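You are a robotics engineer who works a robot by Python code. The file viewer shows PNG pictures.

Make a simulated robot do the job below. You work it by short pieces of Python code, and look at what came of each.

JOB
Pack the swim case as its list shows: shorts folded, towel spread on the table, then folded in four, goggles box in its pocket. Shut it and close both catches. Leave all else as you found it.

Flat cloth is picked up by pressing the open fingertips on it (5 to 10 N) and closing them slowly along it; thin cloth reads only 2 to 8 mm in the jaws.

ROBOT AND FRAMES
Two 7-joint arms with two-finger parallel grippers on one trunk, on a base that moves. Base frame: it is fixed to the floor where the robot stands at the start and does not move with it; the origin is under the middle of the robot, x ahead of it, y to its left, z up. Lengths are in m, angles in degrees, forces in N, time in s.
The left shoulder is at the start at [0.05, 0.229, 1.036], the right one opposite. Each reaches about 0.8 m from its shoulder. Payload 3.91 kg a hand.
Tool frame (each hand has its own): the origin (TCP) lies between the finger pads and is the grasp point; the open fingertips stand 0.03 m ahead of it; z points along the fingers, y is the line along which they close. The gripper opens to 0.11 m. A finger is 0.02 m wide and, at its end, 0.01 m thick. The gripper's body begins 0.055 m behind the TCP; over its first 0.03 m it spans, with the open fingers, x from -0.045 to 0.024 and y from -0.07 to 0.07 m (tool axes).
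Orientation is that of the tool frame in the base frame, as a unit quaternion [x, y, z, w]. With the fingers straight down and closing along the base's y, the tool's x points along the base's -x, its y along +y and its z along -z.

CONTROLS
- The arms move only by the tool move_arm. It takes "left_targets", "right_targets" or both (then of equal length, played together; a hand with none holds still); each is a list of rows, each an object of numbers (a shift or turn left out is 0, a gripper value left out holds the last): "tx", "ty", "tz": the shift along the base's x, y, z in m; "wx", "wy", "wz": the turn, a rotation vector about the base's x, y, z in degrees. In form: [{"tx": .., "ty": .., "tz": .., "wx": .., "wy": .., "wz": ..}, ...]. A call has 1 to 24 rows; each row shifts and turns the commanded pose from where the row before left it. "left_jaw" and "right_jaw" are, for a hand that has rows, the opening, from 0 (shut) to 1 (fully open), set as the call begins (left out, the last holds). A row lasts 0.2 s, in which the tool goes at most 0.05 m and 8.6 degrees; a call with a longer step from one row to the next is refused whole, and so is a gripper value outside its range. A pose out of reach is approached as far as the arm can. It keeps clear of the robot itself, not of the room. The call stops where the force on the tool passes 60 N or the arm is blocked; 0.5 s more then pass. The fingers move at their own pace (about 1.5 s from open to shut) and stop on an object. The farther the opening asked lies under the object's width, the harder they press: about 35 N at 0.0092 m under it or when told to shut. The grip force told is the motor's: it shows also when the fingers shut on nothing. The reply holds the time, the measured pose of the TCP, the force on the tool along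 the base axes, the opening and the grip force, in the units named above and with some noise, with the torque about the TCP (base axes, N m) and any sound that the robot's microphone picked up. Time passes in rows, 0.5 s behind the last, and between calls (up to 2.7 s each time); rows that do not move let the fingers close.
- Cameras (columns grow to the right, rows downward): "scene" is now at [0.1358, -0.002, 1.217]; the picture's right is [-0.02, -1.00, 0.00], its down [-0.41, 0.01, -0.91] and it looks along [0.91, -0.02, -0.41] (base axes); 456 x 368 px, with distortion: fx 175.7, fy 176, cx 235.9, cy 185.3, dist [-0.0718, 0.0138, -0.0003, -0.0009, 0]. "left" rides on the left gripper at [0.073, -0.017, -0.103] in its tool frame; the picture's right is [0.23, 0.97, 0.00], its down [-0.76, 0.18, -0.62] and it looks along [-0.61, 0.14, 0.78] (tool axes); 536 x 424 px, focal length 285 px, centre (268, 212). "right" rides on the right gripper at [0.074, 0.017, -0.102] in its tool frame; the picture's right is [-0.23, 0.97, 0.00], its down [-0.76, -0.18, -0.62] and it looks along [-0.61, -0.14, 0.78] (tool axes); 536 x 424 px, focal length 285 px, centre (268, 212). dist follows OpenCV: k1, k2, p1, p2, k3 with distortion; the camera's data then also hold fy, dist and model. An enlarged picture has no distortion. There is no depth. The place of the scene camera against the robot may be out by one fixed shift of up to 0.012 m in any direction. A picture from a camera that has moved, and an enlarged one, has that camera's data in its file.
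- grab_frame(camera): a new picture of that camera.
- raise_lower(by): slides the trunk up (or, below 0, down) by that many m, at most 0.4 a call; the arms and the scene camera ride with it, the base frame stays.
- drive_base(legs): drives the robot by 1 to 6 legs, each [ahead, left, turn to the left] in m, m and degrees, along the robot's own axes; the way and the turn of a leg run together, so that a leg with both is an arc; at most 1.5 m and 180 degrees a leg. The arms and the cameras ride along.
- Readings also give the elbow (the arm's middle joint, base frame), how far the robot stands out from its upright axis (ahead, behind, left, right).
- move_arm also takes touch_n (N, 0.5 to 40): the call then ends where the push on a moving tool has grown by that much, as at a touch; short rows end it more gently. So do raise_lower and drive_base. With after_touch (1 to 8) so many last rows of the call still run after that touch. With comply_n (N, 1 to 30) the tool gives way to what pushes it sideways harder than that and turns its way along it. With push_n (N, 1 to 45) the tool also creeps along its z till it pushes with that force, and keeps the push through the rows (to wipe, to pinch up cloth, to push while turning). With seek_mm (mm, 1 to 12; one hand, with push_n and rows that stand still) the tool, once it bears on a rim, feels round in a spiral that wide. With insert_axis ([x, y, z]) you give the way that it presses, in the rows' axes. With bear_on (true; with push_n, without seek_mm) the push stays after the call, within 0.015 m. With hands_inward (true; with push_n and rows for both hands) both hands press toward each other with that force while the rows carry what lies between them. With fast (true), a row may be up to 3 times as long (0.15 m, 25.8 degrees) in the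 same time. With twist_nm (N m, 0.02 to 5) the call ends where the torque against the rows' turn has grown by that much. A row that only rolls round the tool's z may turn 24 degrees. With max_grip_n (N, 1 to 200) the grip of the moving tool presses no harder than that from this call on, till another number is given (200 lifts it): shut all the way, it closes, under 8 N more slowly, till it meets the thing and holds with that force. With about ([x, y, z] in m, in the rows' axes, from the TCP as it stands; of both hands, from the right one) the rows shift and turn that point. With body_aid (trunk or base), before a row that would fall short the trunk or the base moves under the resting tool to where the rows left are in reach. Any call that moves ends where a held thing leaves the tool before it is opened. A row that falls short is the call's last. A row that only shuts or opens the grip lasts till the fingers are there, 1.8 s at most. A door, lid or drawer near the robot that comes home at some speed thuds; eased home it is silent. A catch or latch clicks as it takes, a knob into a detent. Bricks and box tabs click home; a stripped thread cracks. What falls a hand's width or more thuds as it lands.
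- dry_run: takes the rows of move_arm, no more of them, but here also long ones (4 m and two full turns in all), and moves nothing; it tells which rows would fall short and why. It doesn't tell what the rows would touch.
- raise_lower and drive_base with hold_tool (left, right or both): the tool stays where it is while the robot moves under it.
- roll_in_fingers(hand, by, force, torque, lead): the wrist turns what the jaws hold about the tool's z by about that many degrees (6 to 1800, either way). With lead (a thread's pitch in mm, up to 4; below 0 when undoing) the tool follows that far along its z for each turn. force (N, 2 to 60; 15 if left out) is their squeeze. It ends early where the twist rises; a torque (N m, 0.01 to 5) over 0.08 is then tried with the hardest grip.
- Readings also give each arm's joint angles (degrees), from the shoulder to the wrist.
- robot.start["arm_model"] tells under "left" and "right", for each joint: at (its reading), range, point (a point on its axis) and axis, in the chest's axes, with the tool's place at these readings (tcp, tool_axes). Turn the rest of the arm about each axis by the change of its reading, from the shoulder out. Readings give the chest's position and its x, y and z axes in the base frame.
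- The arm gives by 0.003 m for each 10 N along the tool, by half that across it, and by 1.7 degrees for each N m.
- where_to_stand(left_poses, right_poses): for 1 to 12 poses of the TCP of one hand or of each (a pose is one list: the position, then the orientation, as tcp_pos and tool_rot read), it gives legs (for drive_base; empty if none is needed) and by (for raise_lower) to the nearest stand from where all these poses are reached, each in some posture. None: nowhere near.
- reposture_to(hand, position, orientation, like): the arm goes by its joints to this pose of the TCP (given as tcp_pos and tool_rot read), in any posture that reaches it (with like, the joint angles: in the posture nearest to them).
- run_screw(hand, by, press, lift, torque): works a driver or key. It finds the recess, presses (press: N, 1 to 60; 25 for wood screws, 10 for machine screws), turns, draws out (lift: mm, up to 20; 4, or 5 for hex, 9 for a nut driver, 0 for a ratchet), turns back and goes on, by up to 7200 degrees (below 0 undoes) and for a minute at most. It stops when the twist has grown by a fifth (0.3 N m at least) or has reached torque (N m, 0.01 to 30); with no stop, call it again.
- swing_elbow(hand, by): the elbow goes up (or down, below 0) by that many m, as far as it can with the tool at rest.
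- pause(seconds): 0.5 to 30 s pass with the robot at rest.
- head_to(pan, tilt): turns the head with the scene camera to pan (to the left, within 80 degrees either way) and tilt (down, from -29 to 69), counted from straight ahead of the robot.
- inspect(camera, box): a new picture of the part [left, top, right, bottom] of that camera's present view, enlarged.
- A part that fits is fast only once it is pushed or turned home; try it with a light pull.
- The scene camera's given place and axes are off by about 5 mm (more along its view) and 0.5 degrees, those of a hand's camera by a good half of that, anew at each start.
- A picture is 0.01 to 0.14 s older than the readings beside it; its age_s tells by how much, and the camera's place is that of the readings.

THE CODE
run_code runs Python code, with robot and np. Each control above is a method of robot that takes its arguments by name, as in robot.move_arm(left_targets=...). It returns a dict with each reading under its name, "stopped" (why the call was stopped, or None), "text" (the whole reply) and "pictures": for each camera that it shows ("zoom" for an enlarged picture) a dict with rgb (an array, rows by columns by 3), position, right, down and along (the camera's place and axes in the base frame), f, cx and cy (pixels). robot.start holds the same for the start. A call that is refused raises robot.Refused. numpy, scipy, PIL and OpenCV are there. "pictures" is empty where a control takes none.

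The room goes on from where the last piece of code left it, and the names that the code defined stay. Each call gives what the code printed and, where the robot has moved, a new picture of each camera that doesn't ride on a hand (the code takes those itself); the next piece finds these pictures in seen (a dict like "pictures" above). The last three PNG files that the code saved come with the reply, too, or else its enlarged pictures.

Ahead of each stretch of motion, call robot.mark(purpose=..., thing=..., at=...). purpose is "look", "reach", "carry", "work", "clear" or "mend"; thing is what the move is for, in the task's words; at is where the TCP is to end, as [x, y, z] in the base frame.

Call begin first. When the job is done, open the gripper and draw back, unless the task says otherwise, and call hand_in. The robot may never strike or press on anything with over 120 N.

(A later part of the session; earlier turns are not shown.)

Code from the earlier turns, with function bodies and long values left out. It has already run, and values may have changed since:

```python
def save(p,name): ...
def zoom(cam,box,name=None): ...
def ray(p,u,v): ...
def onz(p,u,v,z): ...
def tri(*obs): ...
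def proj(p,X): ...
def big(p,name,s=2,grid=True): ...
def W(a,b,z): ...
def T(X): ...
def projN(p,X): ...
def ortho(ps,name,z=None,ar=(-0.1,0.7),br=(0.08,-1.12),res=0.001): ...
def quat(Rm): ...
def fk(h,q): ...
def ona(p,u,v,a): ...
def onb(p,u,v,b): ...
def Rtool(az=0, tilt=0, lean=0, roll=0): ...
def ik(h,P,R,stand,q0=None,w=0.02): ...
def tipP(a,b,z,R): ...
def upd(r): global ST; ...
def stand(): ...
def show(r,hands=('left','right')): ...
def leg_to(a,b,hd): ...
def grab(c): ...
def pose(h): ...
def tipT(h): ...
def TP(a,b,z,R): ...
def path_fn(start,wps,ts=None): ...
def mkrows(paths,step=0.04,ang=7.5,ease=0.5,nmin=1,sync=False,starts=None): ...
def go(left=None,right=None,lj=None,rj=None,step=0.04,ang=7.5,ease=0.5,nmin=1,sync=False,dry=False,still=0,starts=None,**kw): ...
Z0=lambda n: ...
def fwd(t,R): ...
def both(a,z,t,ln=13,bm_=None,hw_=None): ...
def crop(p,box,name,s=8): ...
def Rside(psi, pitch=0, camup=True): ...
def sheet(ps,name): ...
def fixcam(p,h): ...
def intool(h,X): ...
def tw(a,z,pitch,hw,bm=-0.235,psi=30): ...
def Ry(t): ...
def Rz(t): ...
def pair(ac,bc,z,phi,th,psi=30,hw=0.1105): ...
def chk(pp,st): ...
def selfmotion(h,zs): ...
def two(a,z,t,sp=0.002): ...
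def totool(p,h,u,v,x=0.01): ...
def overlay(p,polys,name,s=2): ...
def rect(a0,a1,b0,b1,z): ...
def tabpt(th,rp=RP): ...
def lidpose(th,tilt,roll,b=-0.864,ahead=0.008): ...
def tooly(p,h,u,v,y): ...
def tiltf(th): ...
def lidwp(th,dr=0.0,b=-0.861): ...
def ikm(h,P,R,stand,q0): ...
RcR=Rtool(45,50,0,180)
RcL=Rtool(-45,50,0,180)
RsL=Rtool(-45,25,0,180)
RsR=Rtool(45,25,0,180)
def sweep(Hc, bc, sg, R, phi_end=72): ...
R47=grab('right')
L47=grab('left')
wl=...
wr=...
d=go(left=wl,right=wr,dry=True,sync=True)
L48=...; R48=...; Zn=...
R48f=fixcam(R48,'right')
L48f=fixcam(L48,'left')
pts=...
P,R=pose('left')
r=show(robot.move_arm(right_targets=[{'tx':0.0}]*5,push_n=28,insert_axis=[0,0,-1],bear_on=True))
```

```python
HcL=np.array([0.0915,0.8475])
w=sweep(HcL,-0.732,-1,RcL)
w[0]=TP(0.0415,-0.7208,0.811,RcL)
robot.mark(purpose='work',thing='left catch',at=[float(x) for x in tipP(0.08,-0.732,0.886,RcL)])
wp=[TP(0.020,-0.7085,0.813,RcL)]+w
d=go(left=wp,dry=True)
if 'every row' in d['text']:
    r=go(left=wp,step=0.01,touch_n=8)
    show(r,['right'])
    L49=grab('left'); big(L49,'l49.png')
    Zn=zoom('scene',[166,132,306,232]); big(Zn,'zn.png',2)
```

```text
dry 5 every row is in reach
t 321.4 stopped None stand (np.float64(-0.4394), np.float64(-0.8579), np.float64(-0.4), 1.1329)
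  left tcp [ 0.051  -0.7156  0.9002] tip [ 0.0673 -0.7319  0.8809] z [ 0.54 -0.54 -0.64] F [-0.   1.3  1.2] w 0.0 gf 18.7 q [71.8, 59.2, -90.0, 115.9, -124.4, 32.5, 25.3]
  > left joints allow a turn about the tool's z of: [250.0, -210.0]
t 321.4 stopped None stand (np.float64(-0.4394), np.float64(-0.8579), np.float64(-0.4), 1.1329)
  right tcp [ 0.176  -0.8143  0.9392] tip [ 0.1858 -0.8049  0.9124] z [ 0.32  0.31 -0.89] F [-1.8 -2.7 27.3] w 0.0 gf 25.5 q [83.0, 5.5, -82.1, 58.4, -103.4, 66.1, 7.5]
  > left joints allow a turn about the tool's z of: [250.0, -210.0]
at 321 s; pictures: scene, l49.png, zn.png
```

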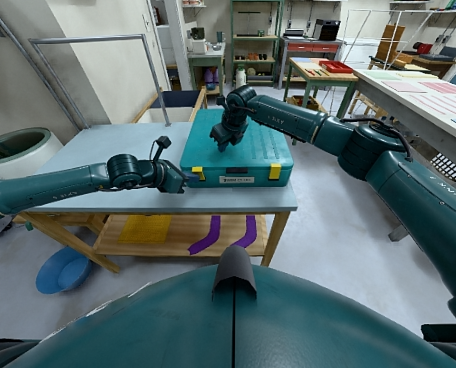

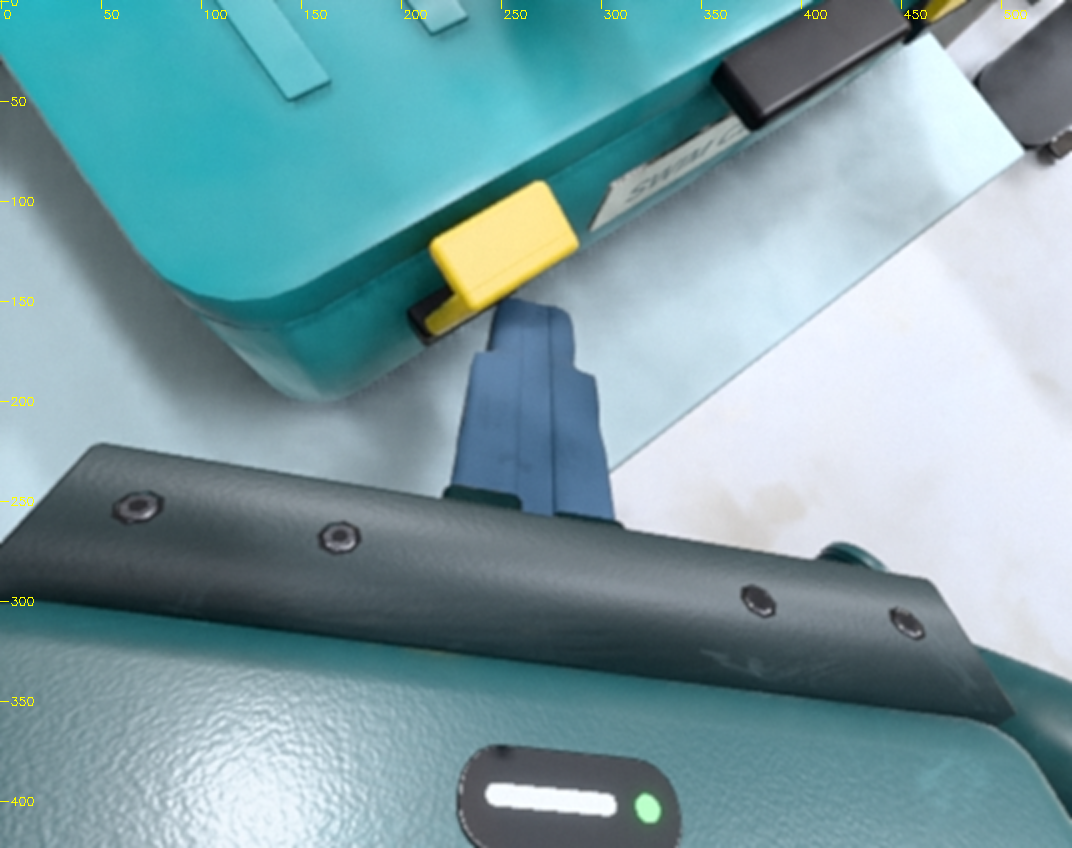

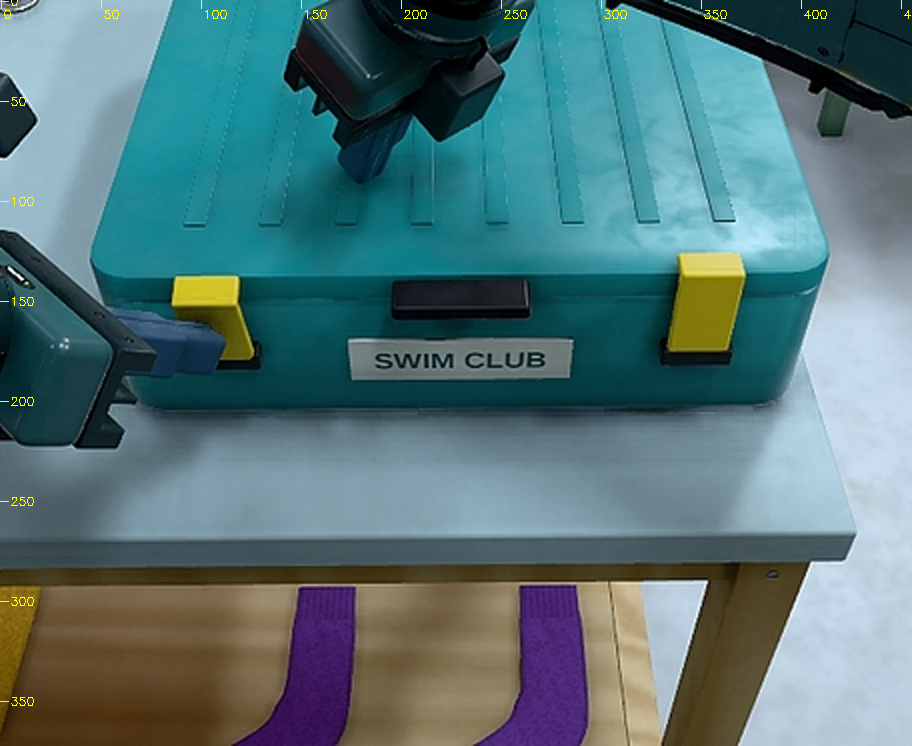

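```python
r=go(left=[TP(0.081,-0.732,0.8855,RcL),TP(0.103,-0.732,0.8855,RcL)],step=0.003,ease=0.0,touch_n=22)
show(r,['right'])
L50=grab('left'); big(L50,'l50.png')
Zn=zoom('scene',[166,132,306,232]); big(Zn,'zn.png',2)
```

```text
t 324.5 stopped stopped in row 13 (left hand): the force on the tool changed by as much as was asked; the commanded pose now lies on the row's line, as far along as the tool got stand (np.float64(-0.4392), np.float64(-0.8579), np.float64(-0.4), 1.1329)
  left tcp [ 0.0706 -0.7156  0.9039] tip [ 0.0865 -0.7319  0.8844] z [ 0.53 -0.54 -0.65] F [-6.8  2.8  2. ] w 0.0 gf 19.2 q [73.5, 57.1, -89.9, 111.4, -117.6, 32.4, 19.3]
  > left joints allow a turn about the tool's z of: [260.0, -210.0]
  > heard: click
  > stopped in row 13 (left hand): the force on the tool changed by as much as was asked; the commanded pose now lies on the row's line, as far along as the tool got
t 324.5 stopped stopped in row 13 (left hand): the force on the tool changed by as much as was asked; the commanded pose now lies on the row's line, as far along as the tool got stand (np.float64(-0.4392), np.float64(-0.8579), np.float64(-0.4), 1.1329)
  right tcp [ 0.1803 -0.815   0.9391] tip [ 0.1905 -0.8057  0.9125] z [ 0.34  0.31 -0.89] F [ 8.4 -1.7 29.1] w 0.0 gf 25.7 q [82.9, 5.6, -82.2, 58.2, -104.1, 65.2, 7.6]
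  > left joints allow a turn about the tool's z of: [260.0, -210.0]
  > heard: click
  > stopped in row 13 (left hand): the force on the tool changed by as much as was asked; the commanded pose now lies on the row's line, as far along as the tool got
at 325 s; pictures: scene, l50.png, zn.png
```

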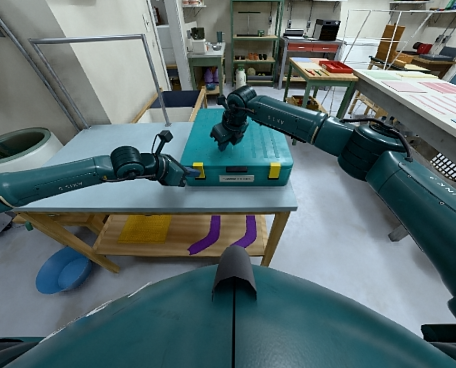

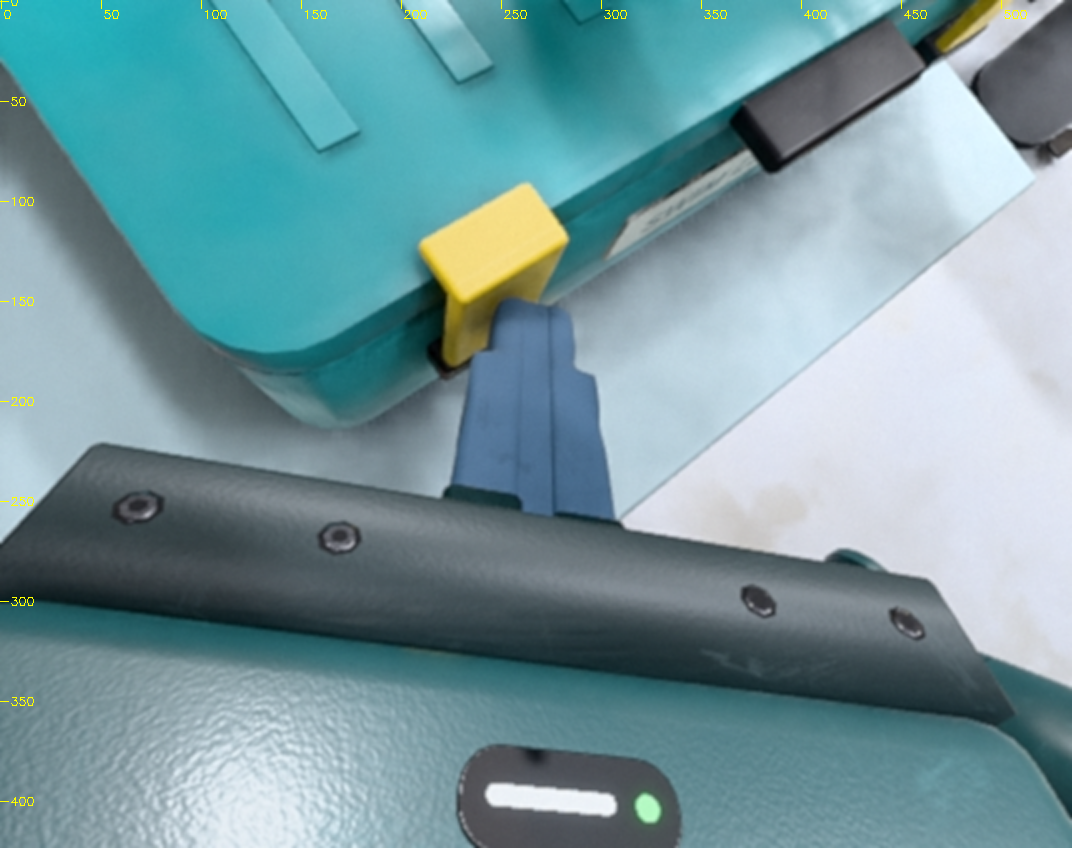

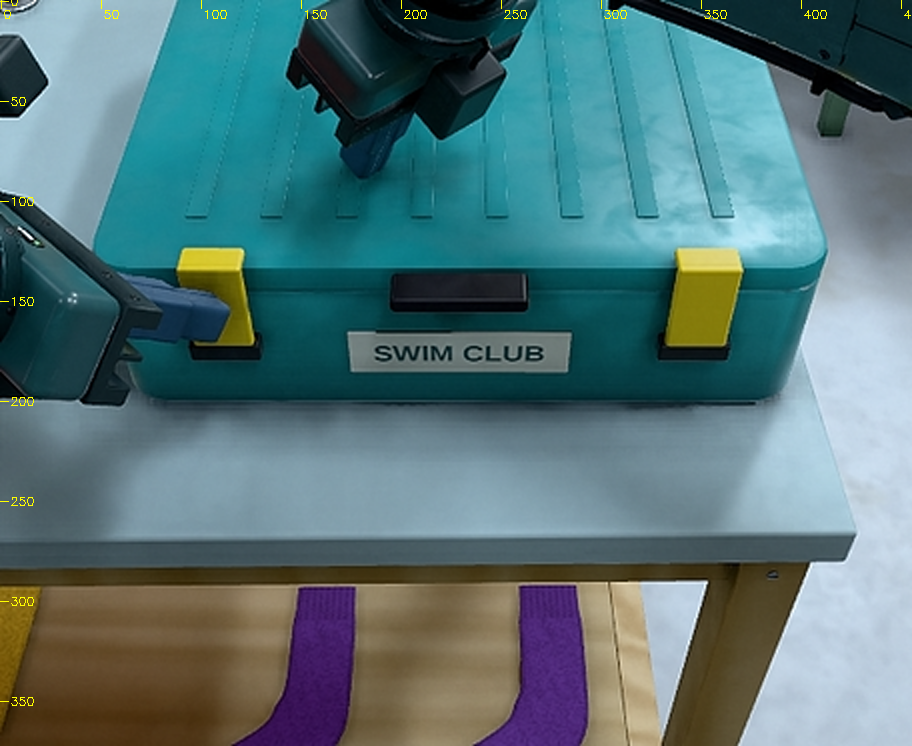

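```python
robot.mark(purpose='clear',thing='swim case',at=[float(x) for x in tipP(-0.03,-0.60,0.97,RcL)])
r=go(left=[TP(0.05,-0.705,0.90,RcL)],right=[TP(0.185,-0.81,0.975,RsR)],step=0.025,ease=0.0)
r=go(left=[TP(-0.03,-0.60,0.97,RcL)],right=[TP(0.09,-0.98,1.02,Rtool(45,35,0,180)),TP(-0.01,-1.11,1.0,Rtool(45,45,0,180))],lj=0.09,rj=0.09)
S35=grab('scene'); big(S35,'s35.png')
Zn=zoom('scene',[166,100,306,215]); big(Zn,'zn.png',2)
ortho([Zn],'o2.png',z=0.90,ar=(0.0,0.62),br=(-0.62,-1.10),res=0.0007)
```

```text
t 326.2 stopped None stand (np.float64(-0.4394), np.float64(-0.8579), np.float64(-0.4), 1.1329)
  left tcp [ 0.0358 -0.6885  0.92  ] tip [ 0.0522 -0.7047  0.9008] z [ 0.55 -0.54 -0.64] F [0.2 1.2 0.9] w 0.0 gf 18.7 q [72.7, 66.2, -88.4, 120.8, -119.6, 32.8, 20.7]
  right tcp [ 0.1725 -0.8169  0.9823] tip [ 0.1807 -0.8082  0.9548] z [ 0.27  0.29 -0.92] F [0.2 0.3 0. ] w 0.0 gf 25.4 q [87.6, 4.6, -80.1, 56.8, -99.0, 73.4, 6.3]
  > left joints allow a turn about the tool's z of: [250.0, -160.0]
  > right joints allow a turn about the tool's z of: [170.0, -170.0]
t 329.1 stopped None stand (np.float64(-0.4394), np.float64(-0.8579), np.float64(-0.4), 1.1329)
  left tcp [-0.046  -0.584   0.9889] tip [-0.0296 -0.6003  0.9697] z [ 0.55 -0.54 -0.64] F [-0.1  1.4  1. ] w 0.0903 gf 0.0 q [77.6, 96.3, -83.4, 133.0, -83.1, 35.2, -13.0]
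  right tcp [-0.0249 -1.1253  1.0209] tip [-0.0099 -1.1103  0.9997] z [ 0.5   0.5  -0.71] F [0.2 0.6 0.1] w 0.0896 gf 0.1 q [71.3, 88.1, -66.2, 127.8, -82.1, 49.6, -7.5]
  > left joints allow a turn about the tool's z of: [160.0, -180.0]
  > right joints allow a turn about the tool's z of: [180.0, -160.0]
at 329 s; pictures: scene, s35.png, zn.png, o2.png
```

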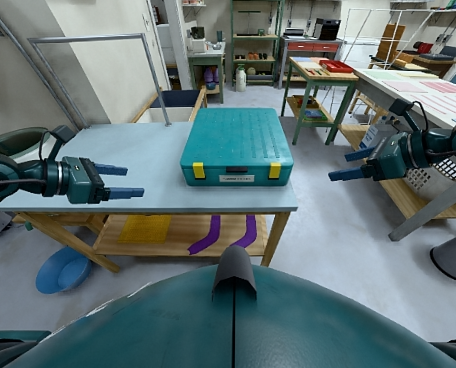

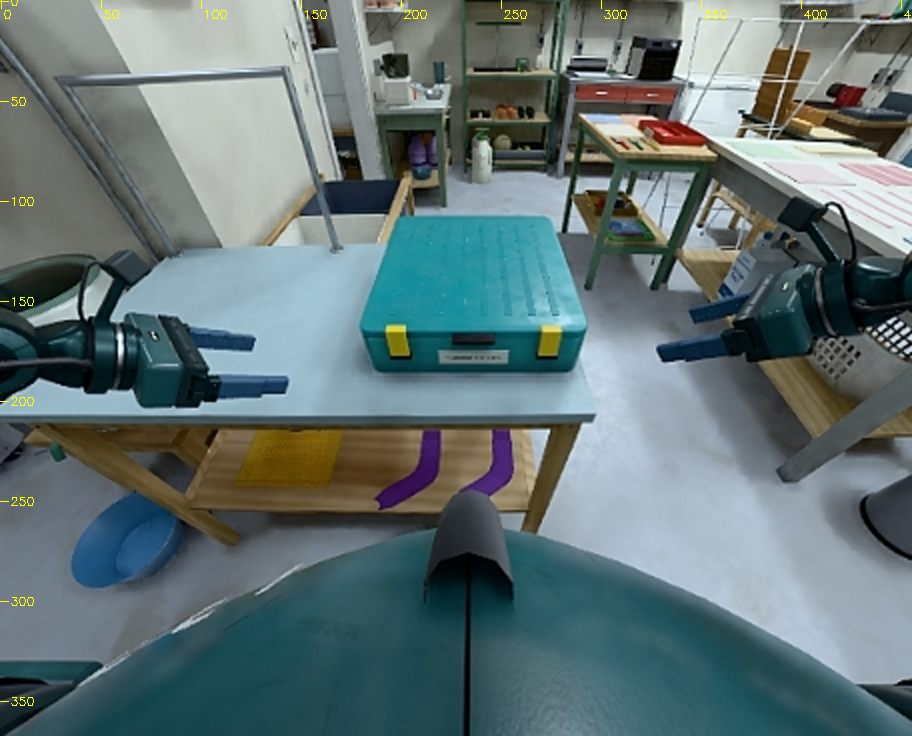

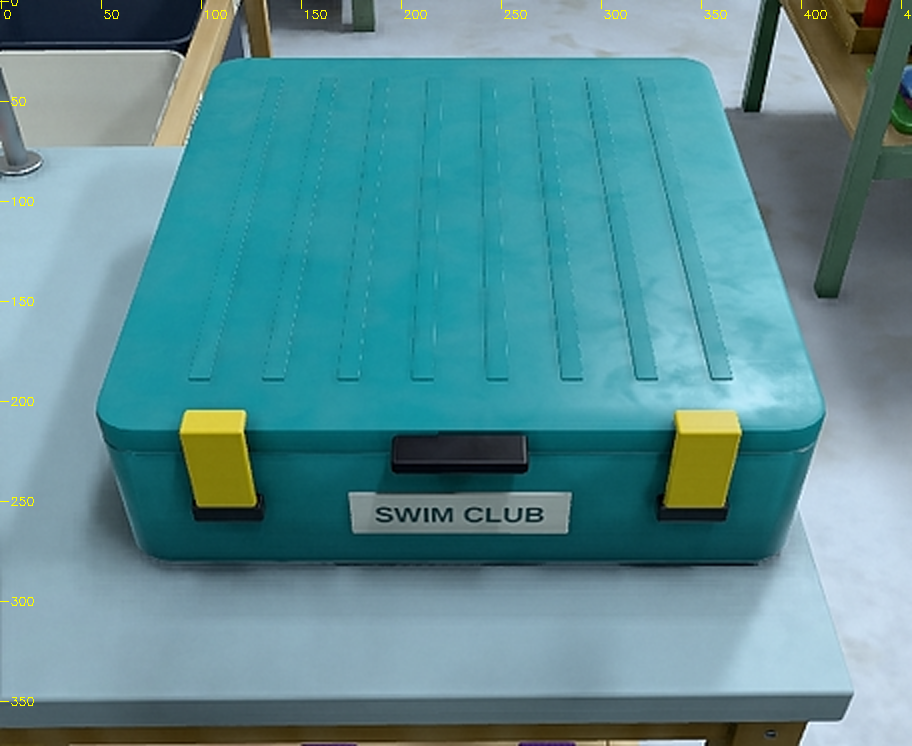

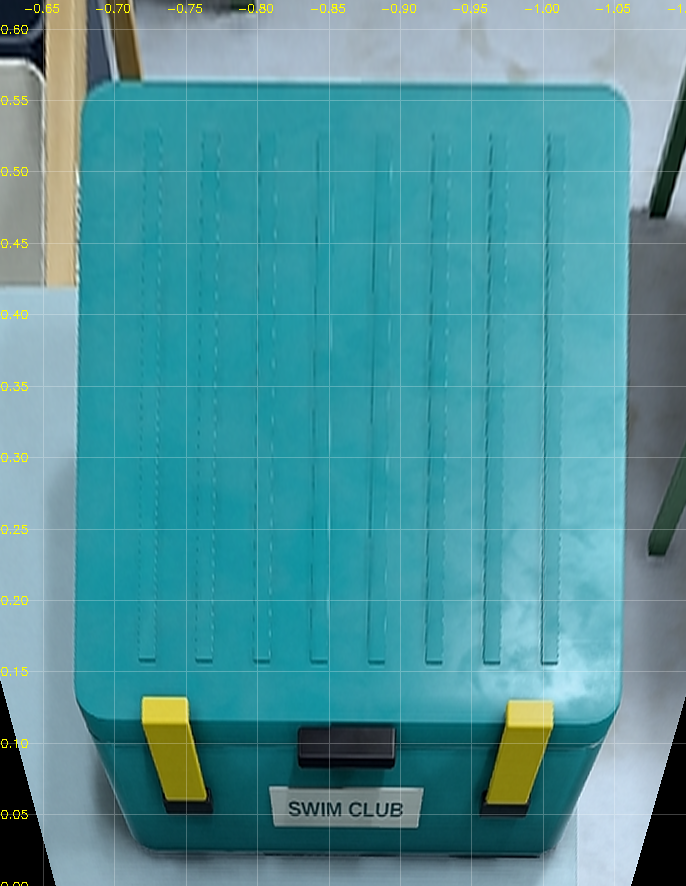

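Request:
hand_in()

```text
Handed in.
```

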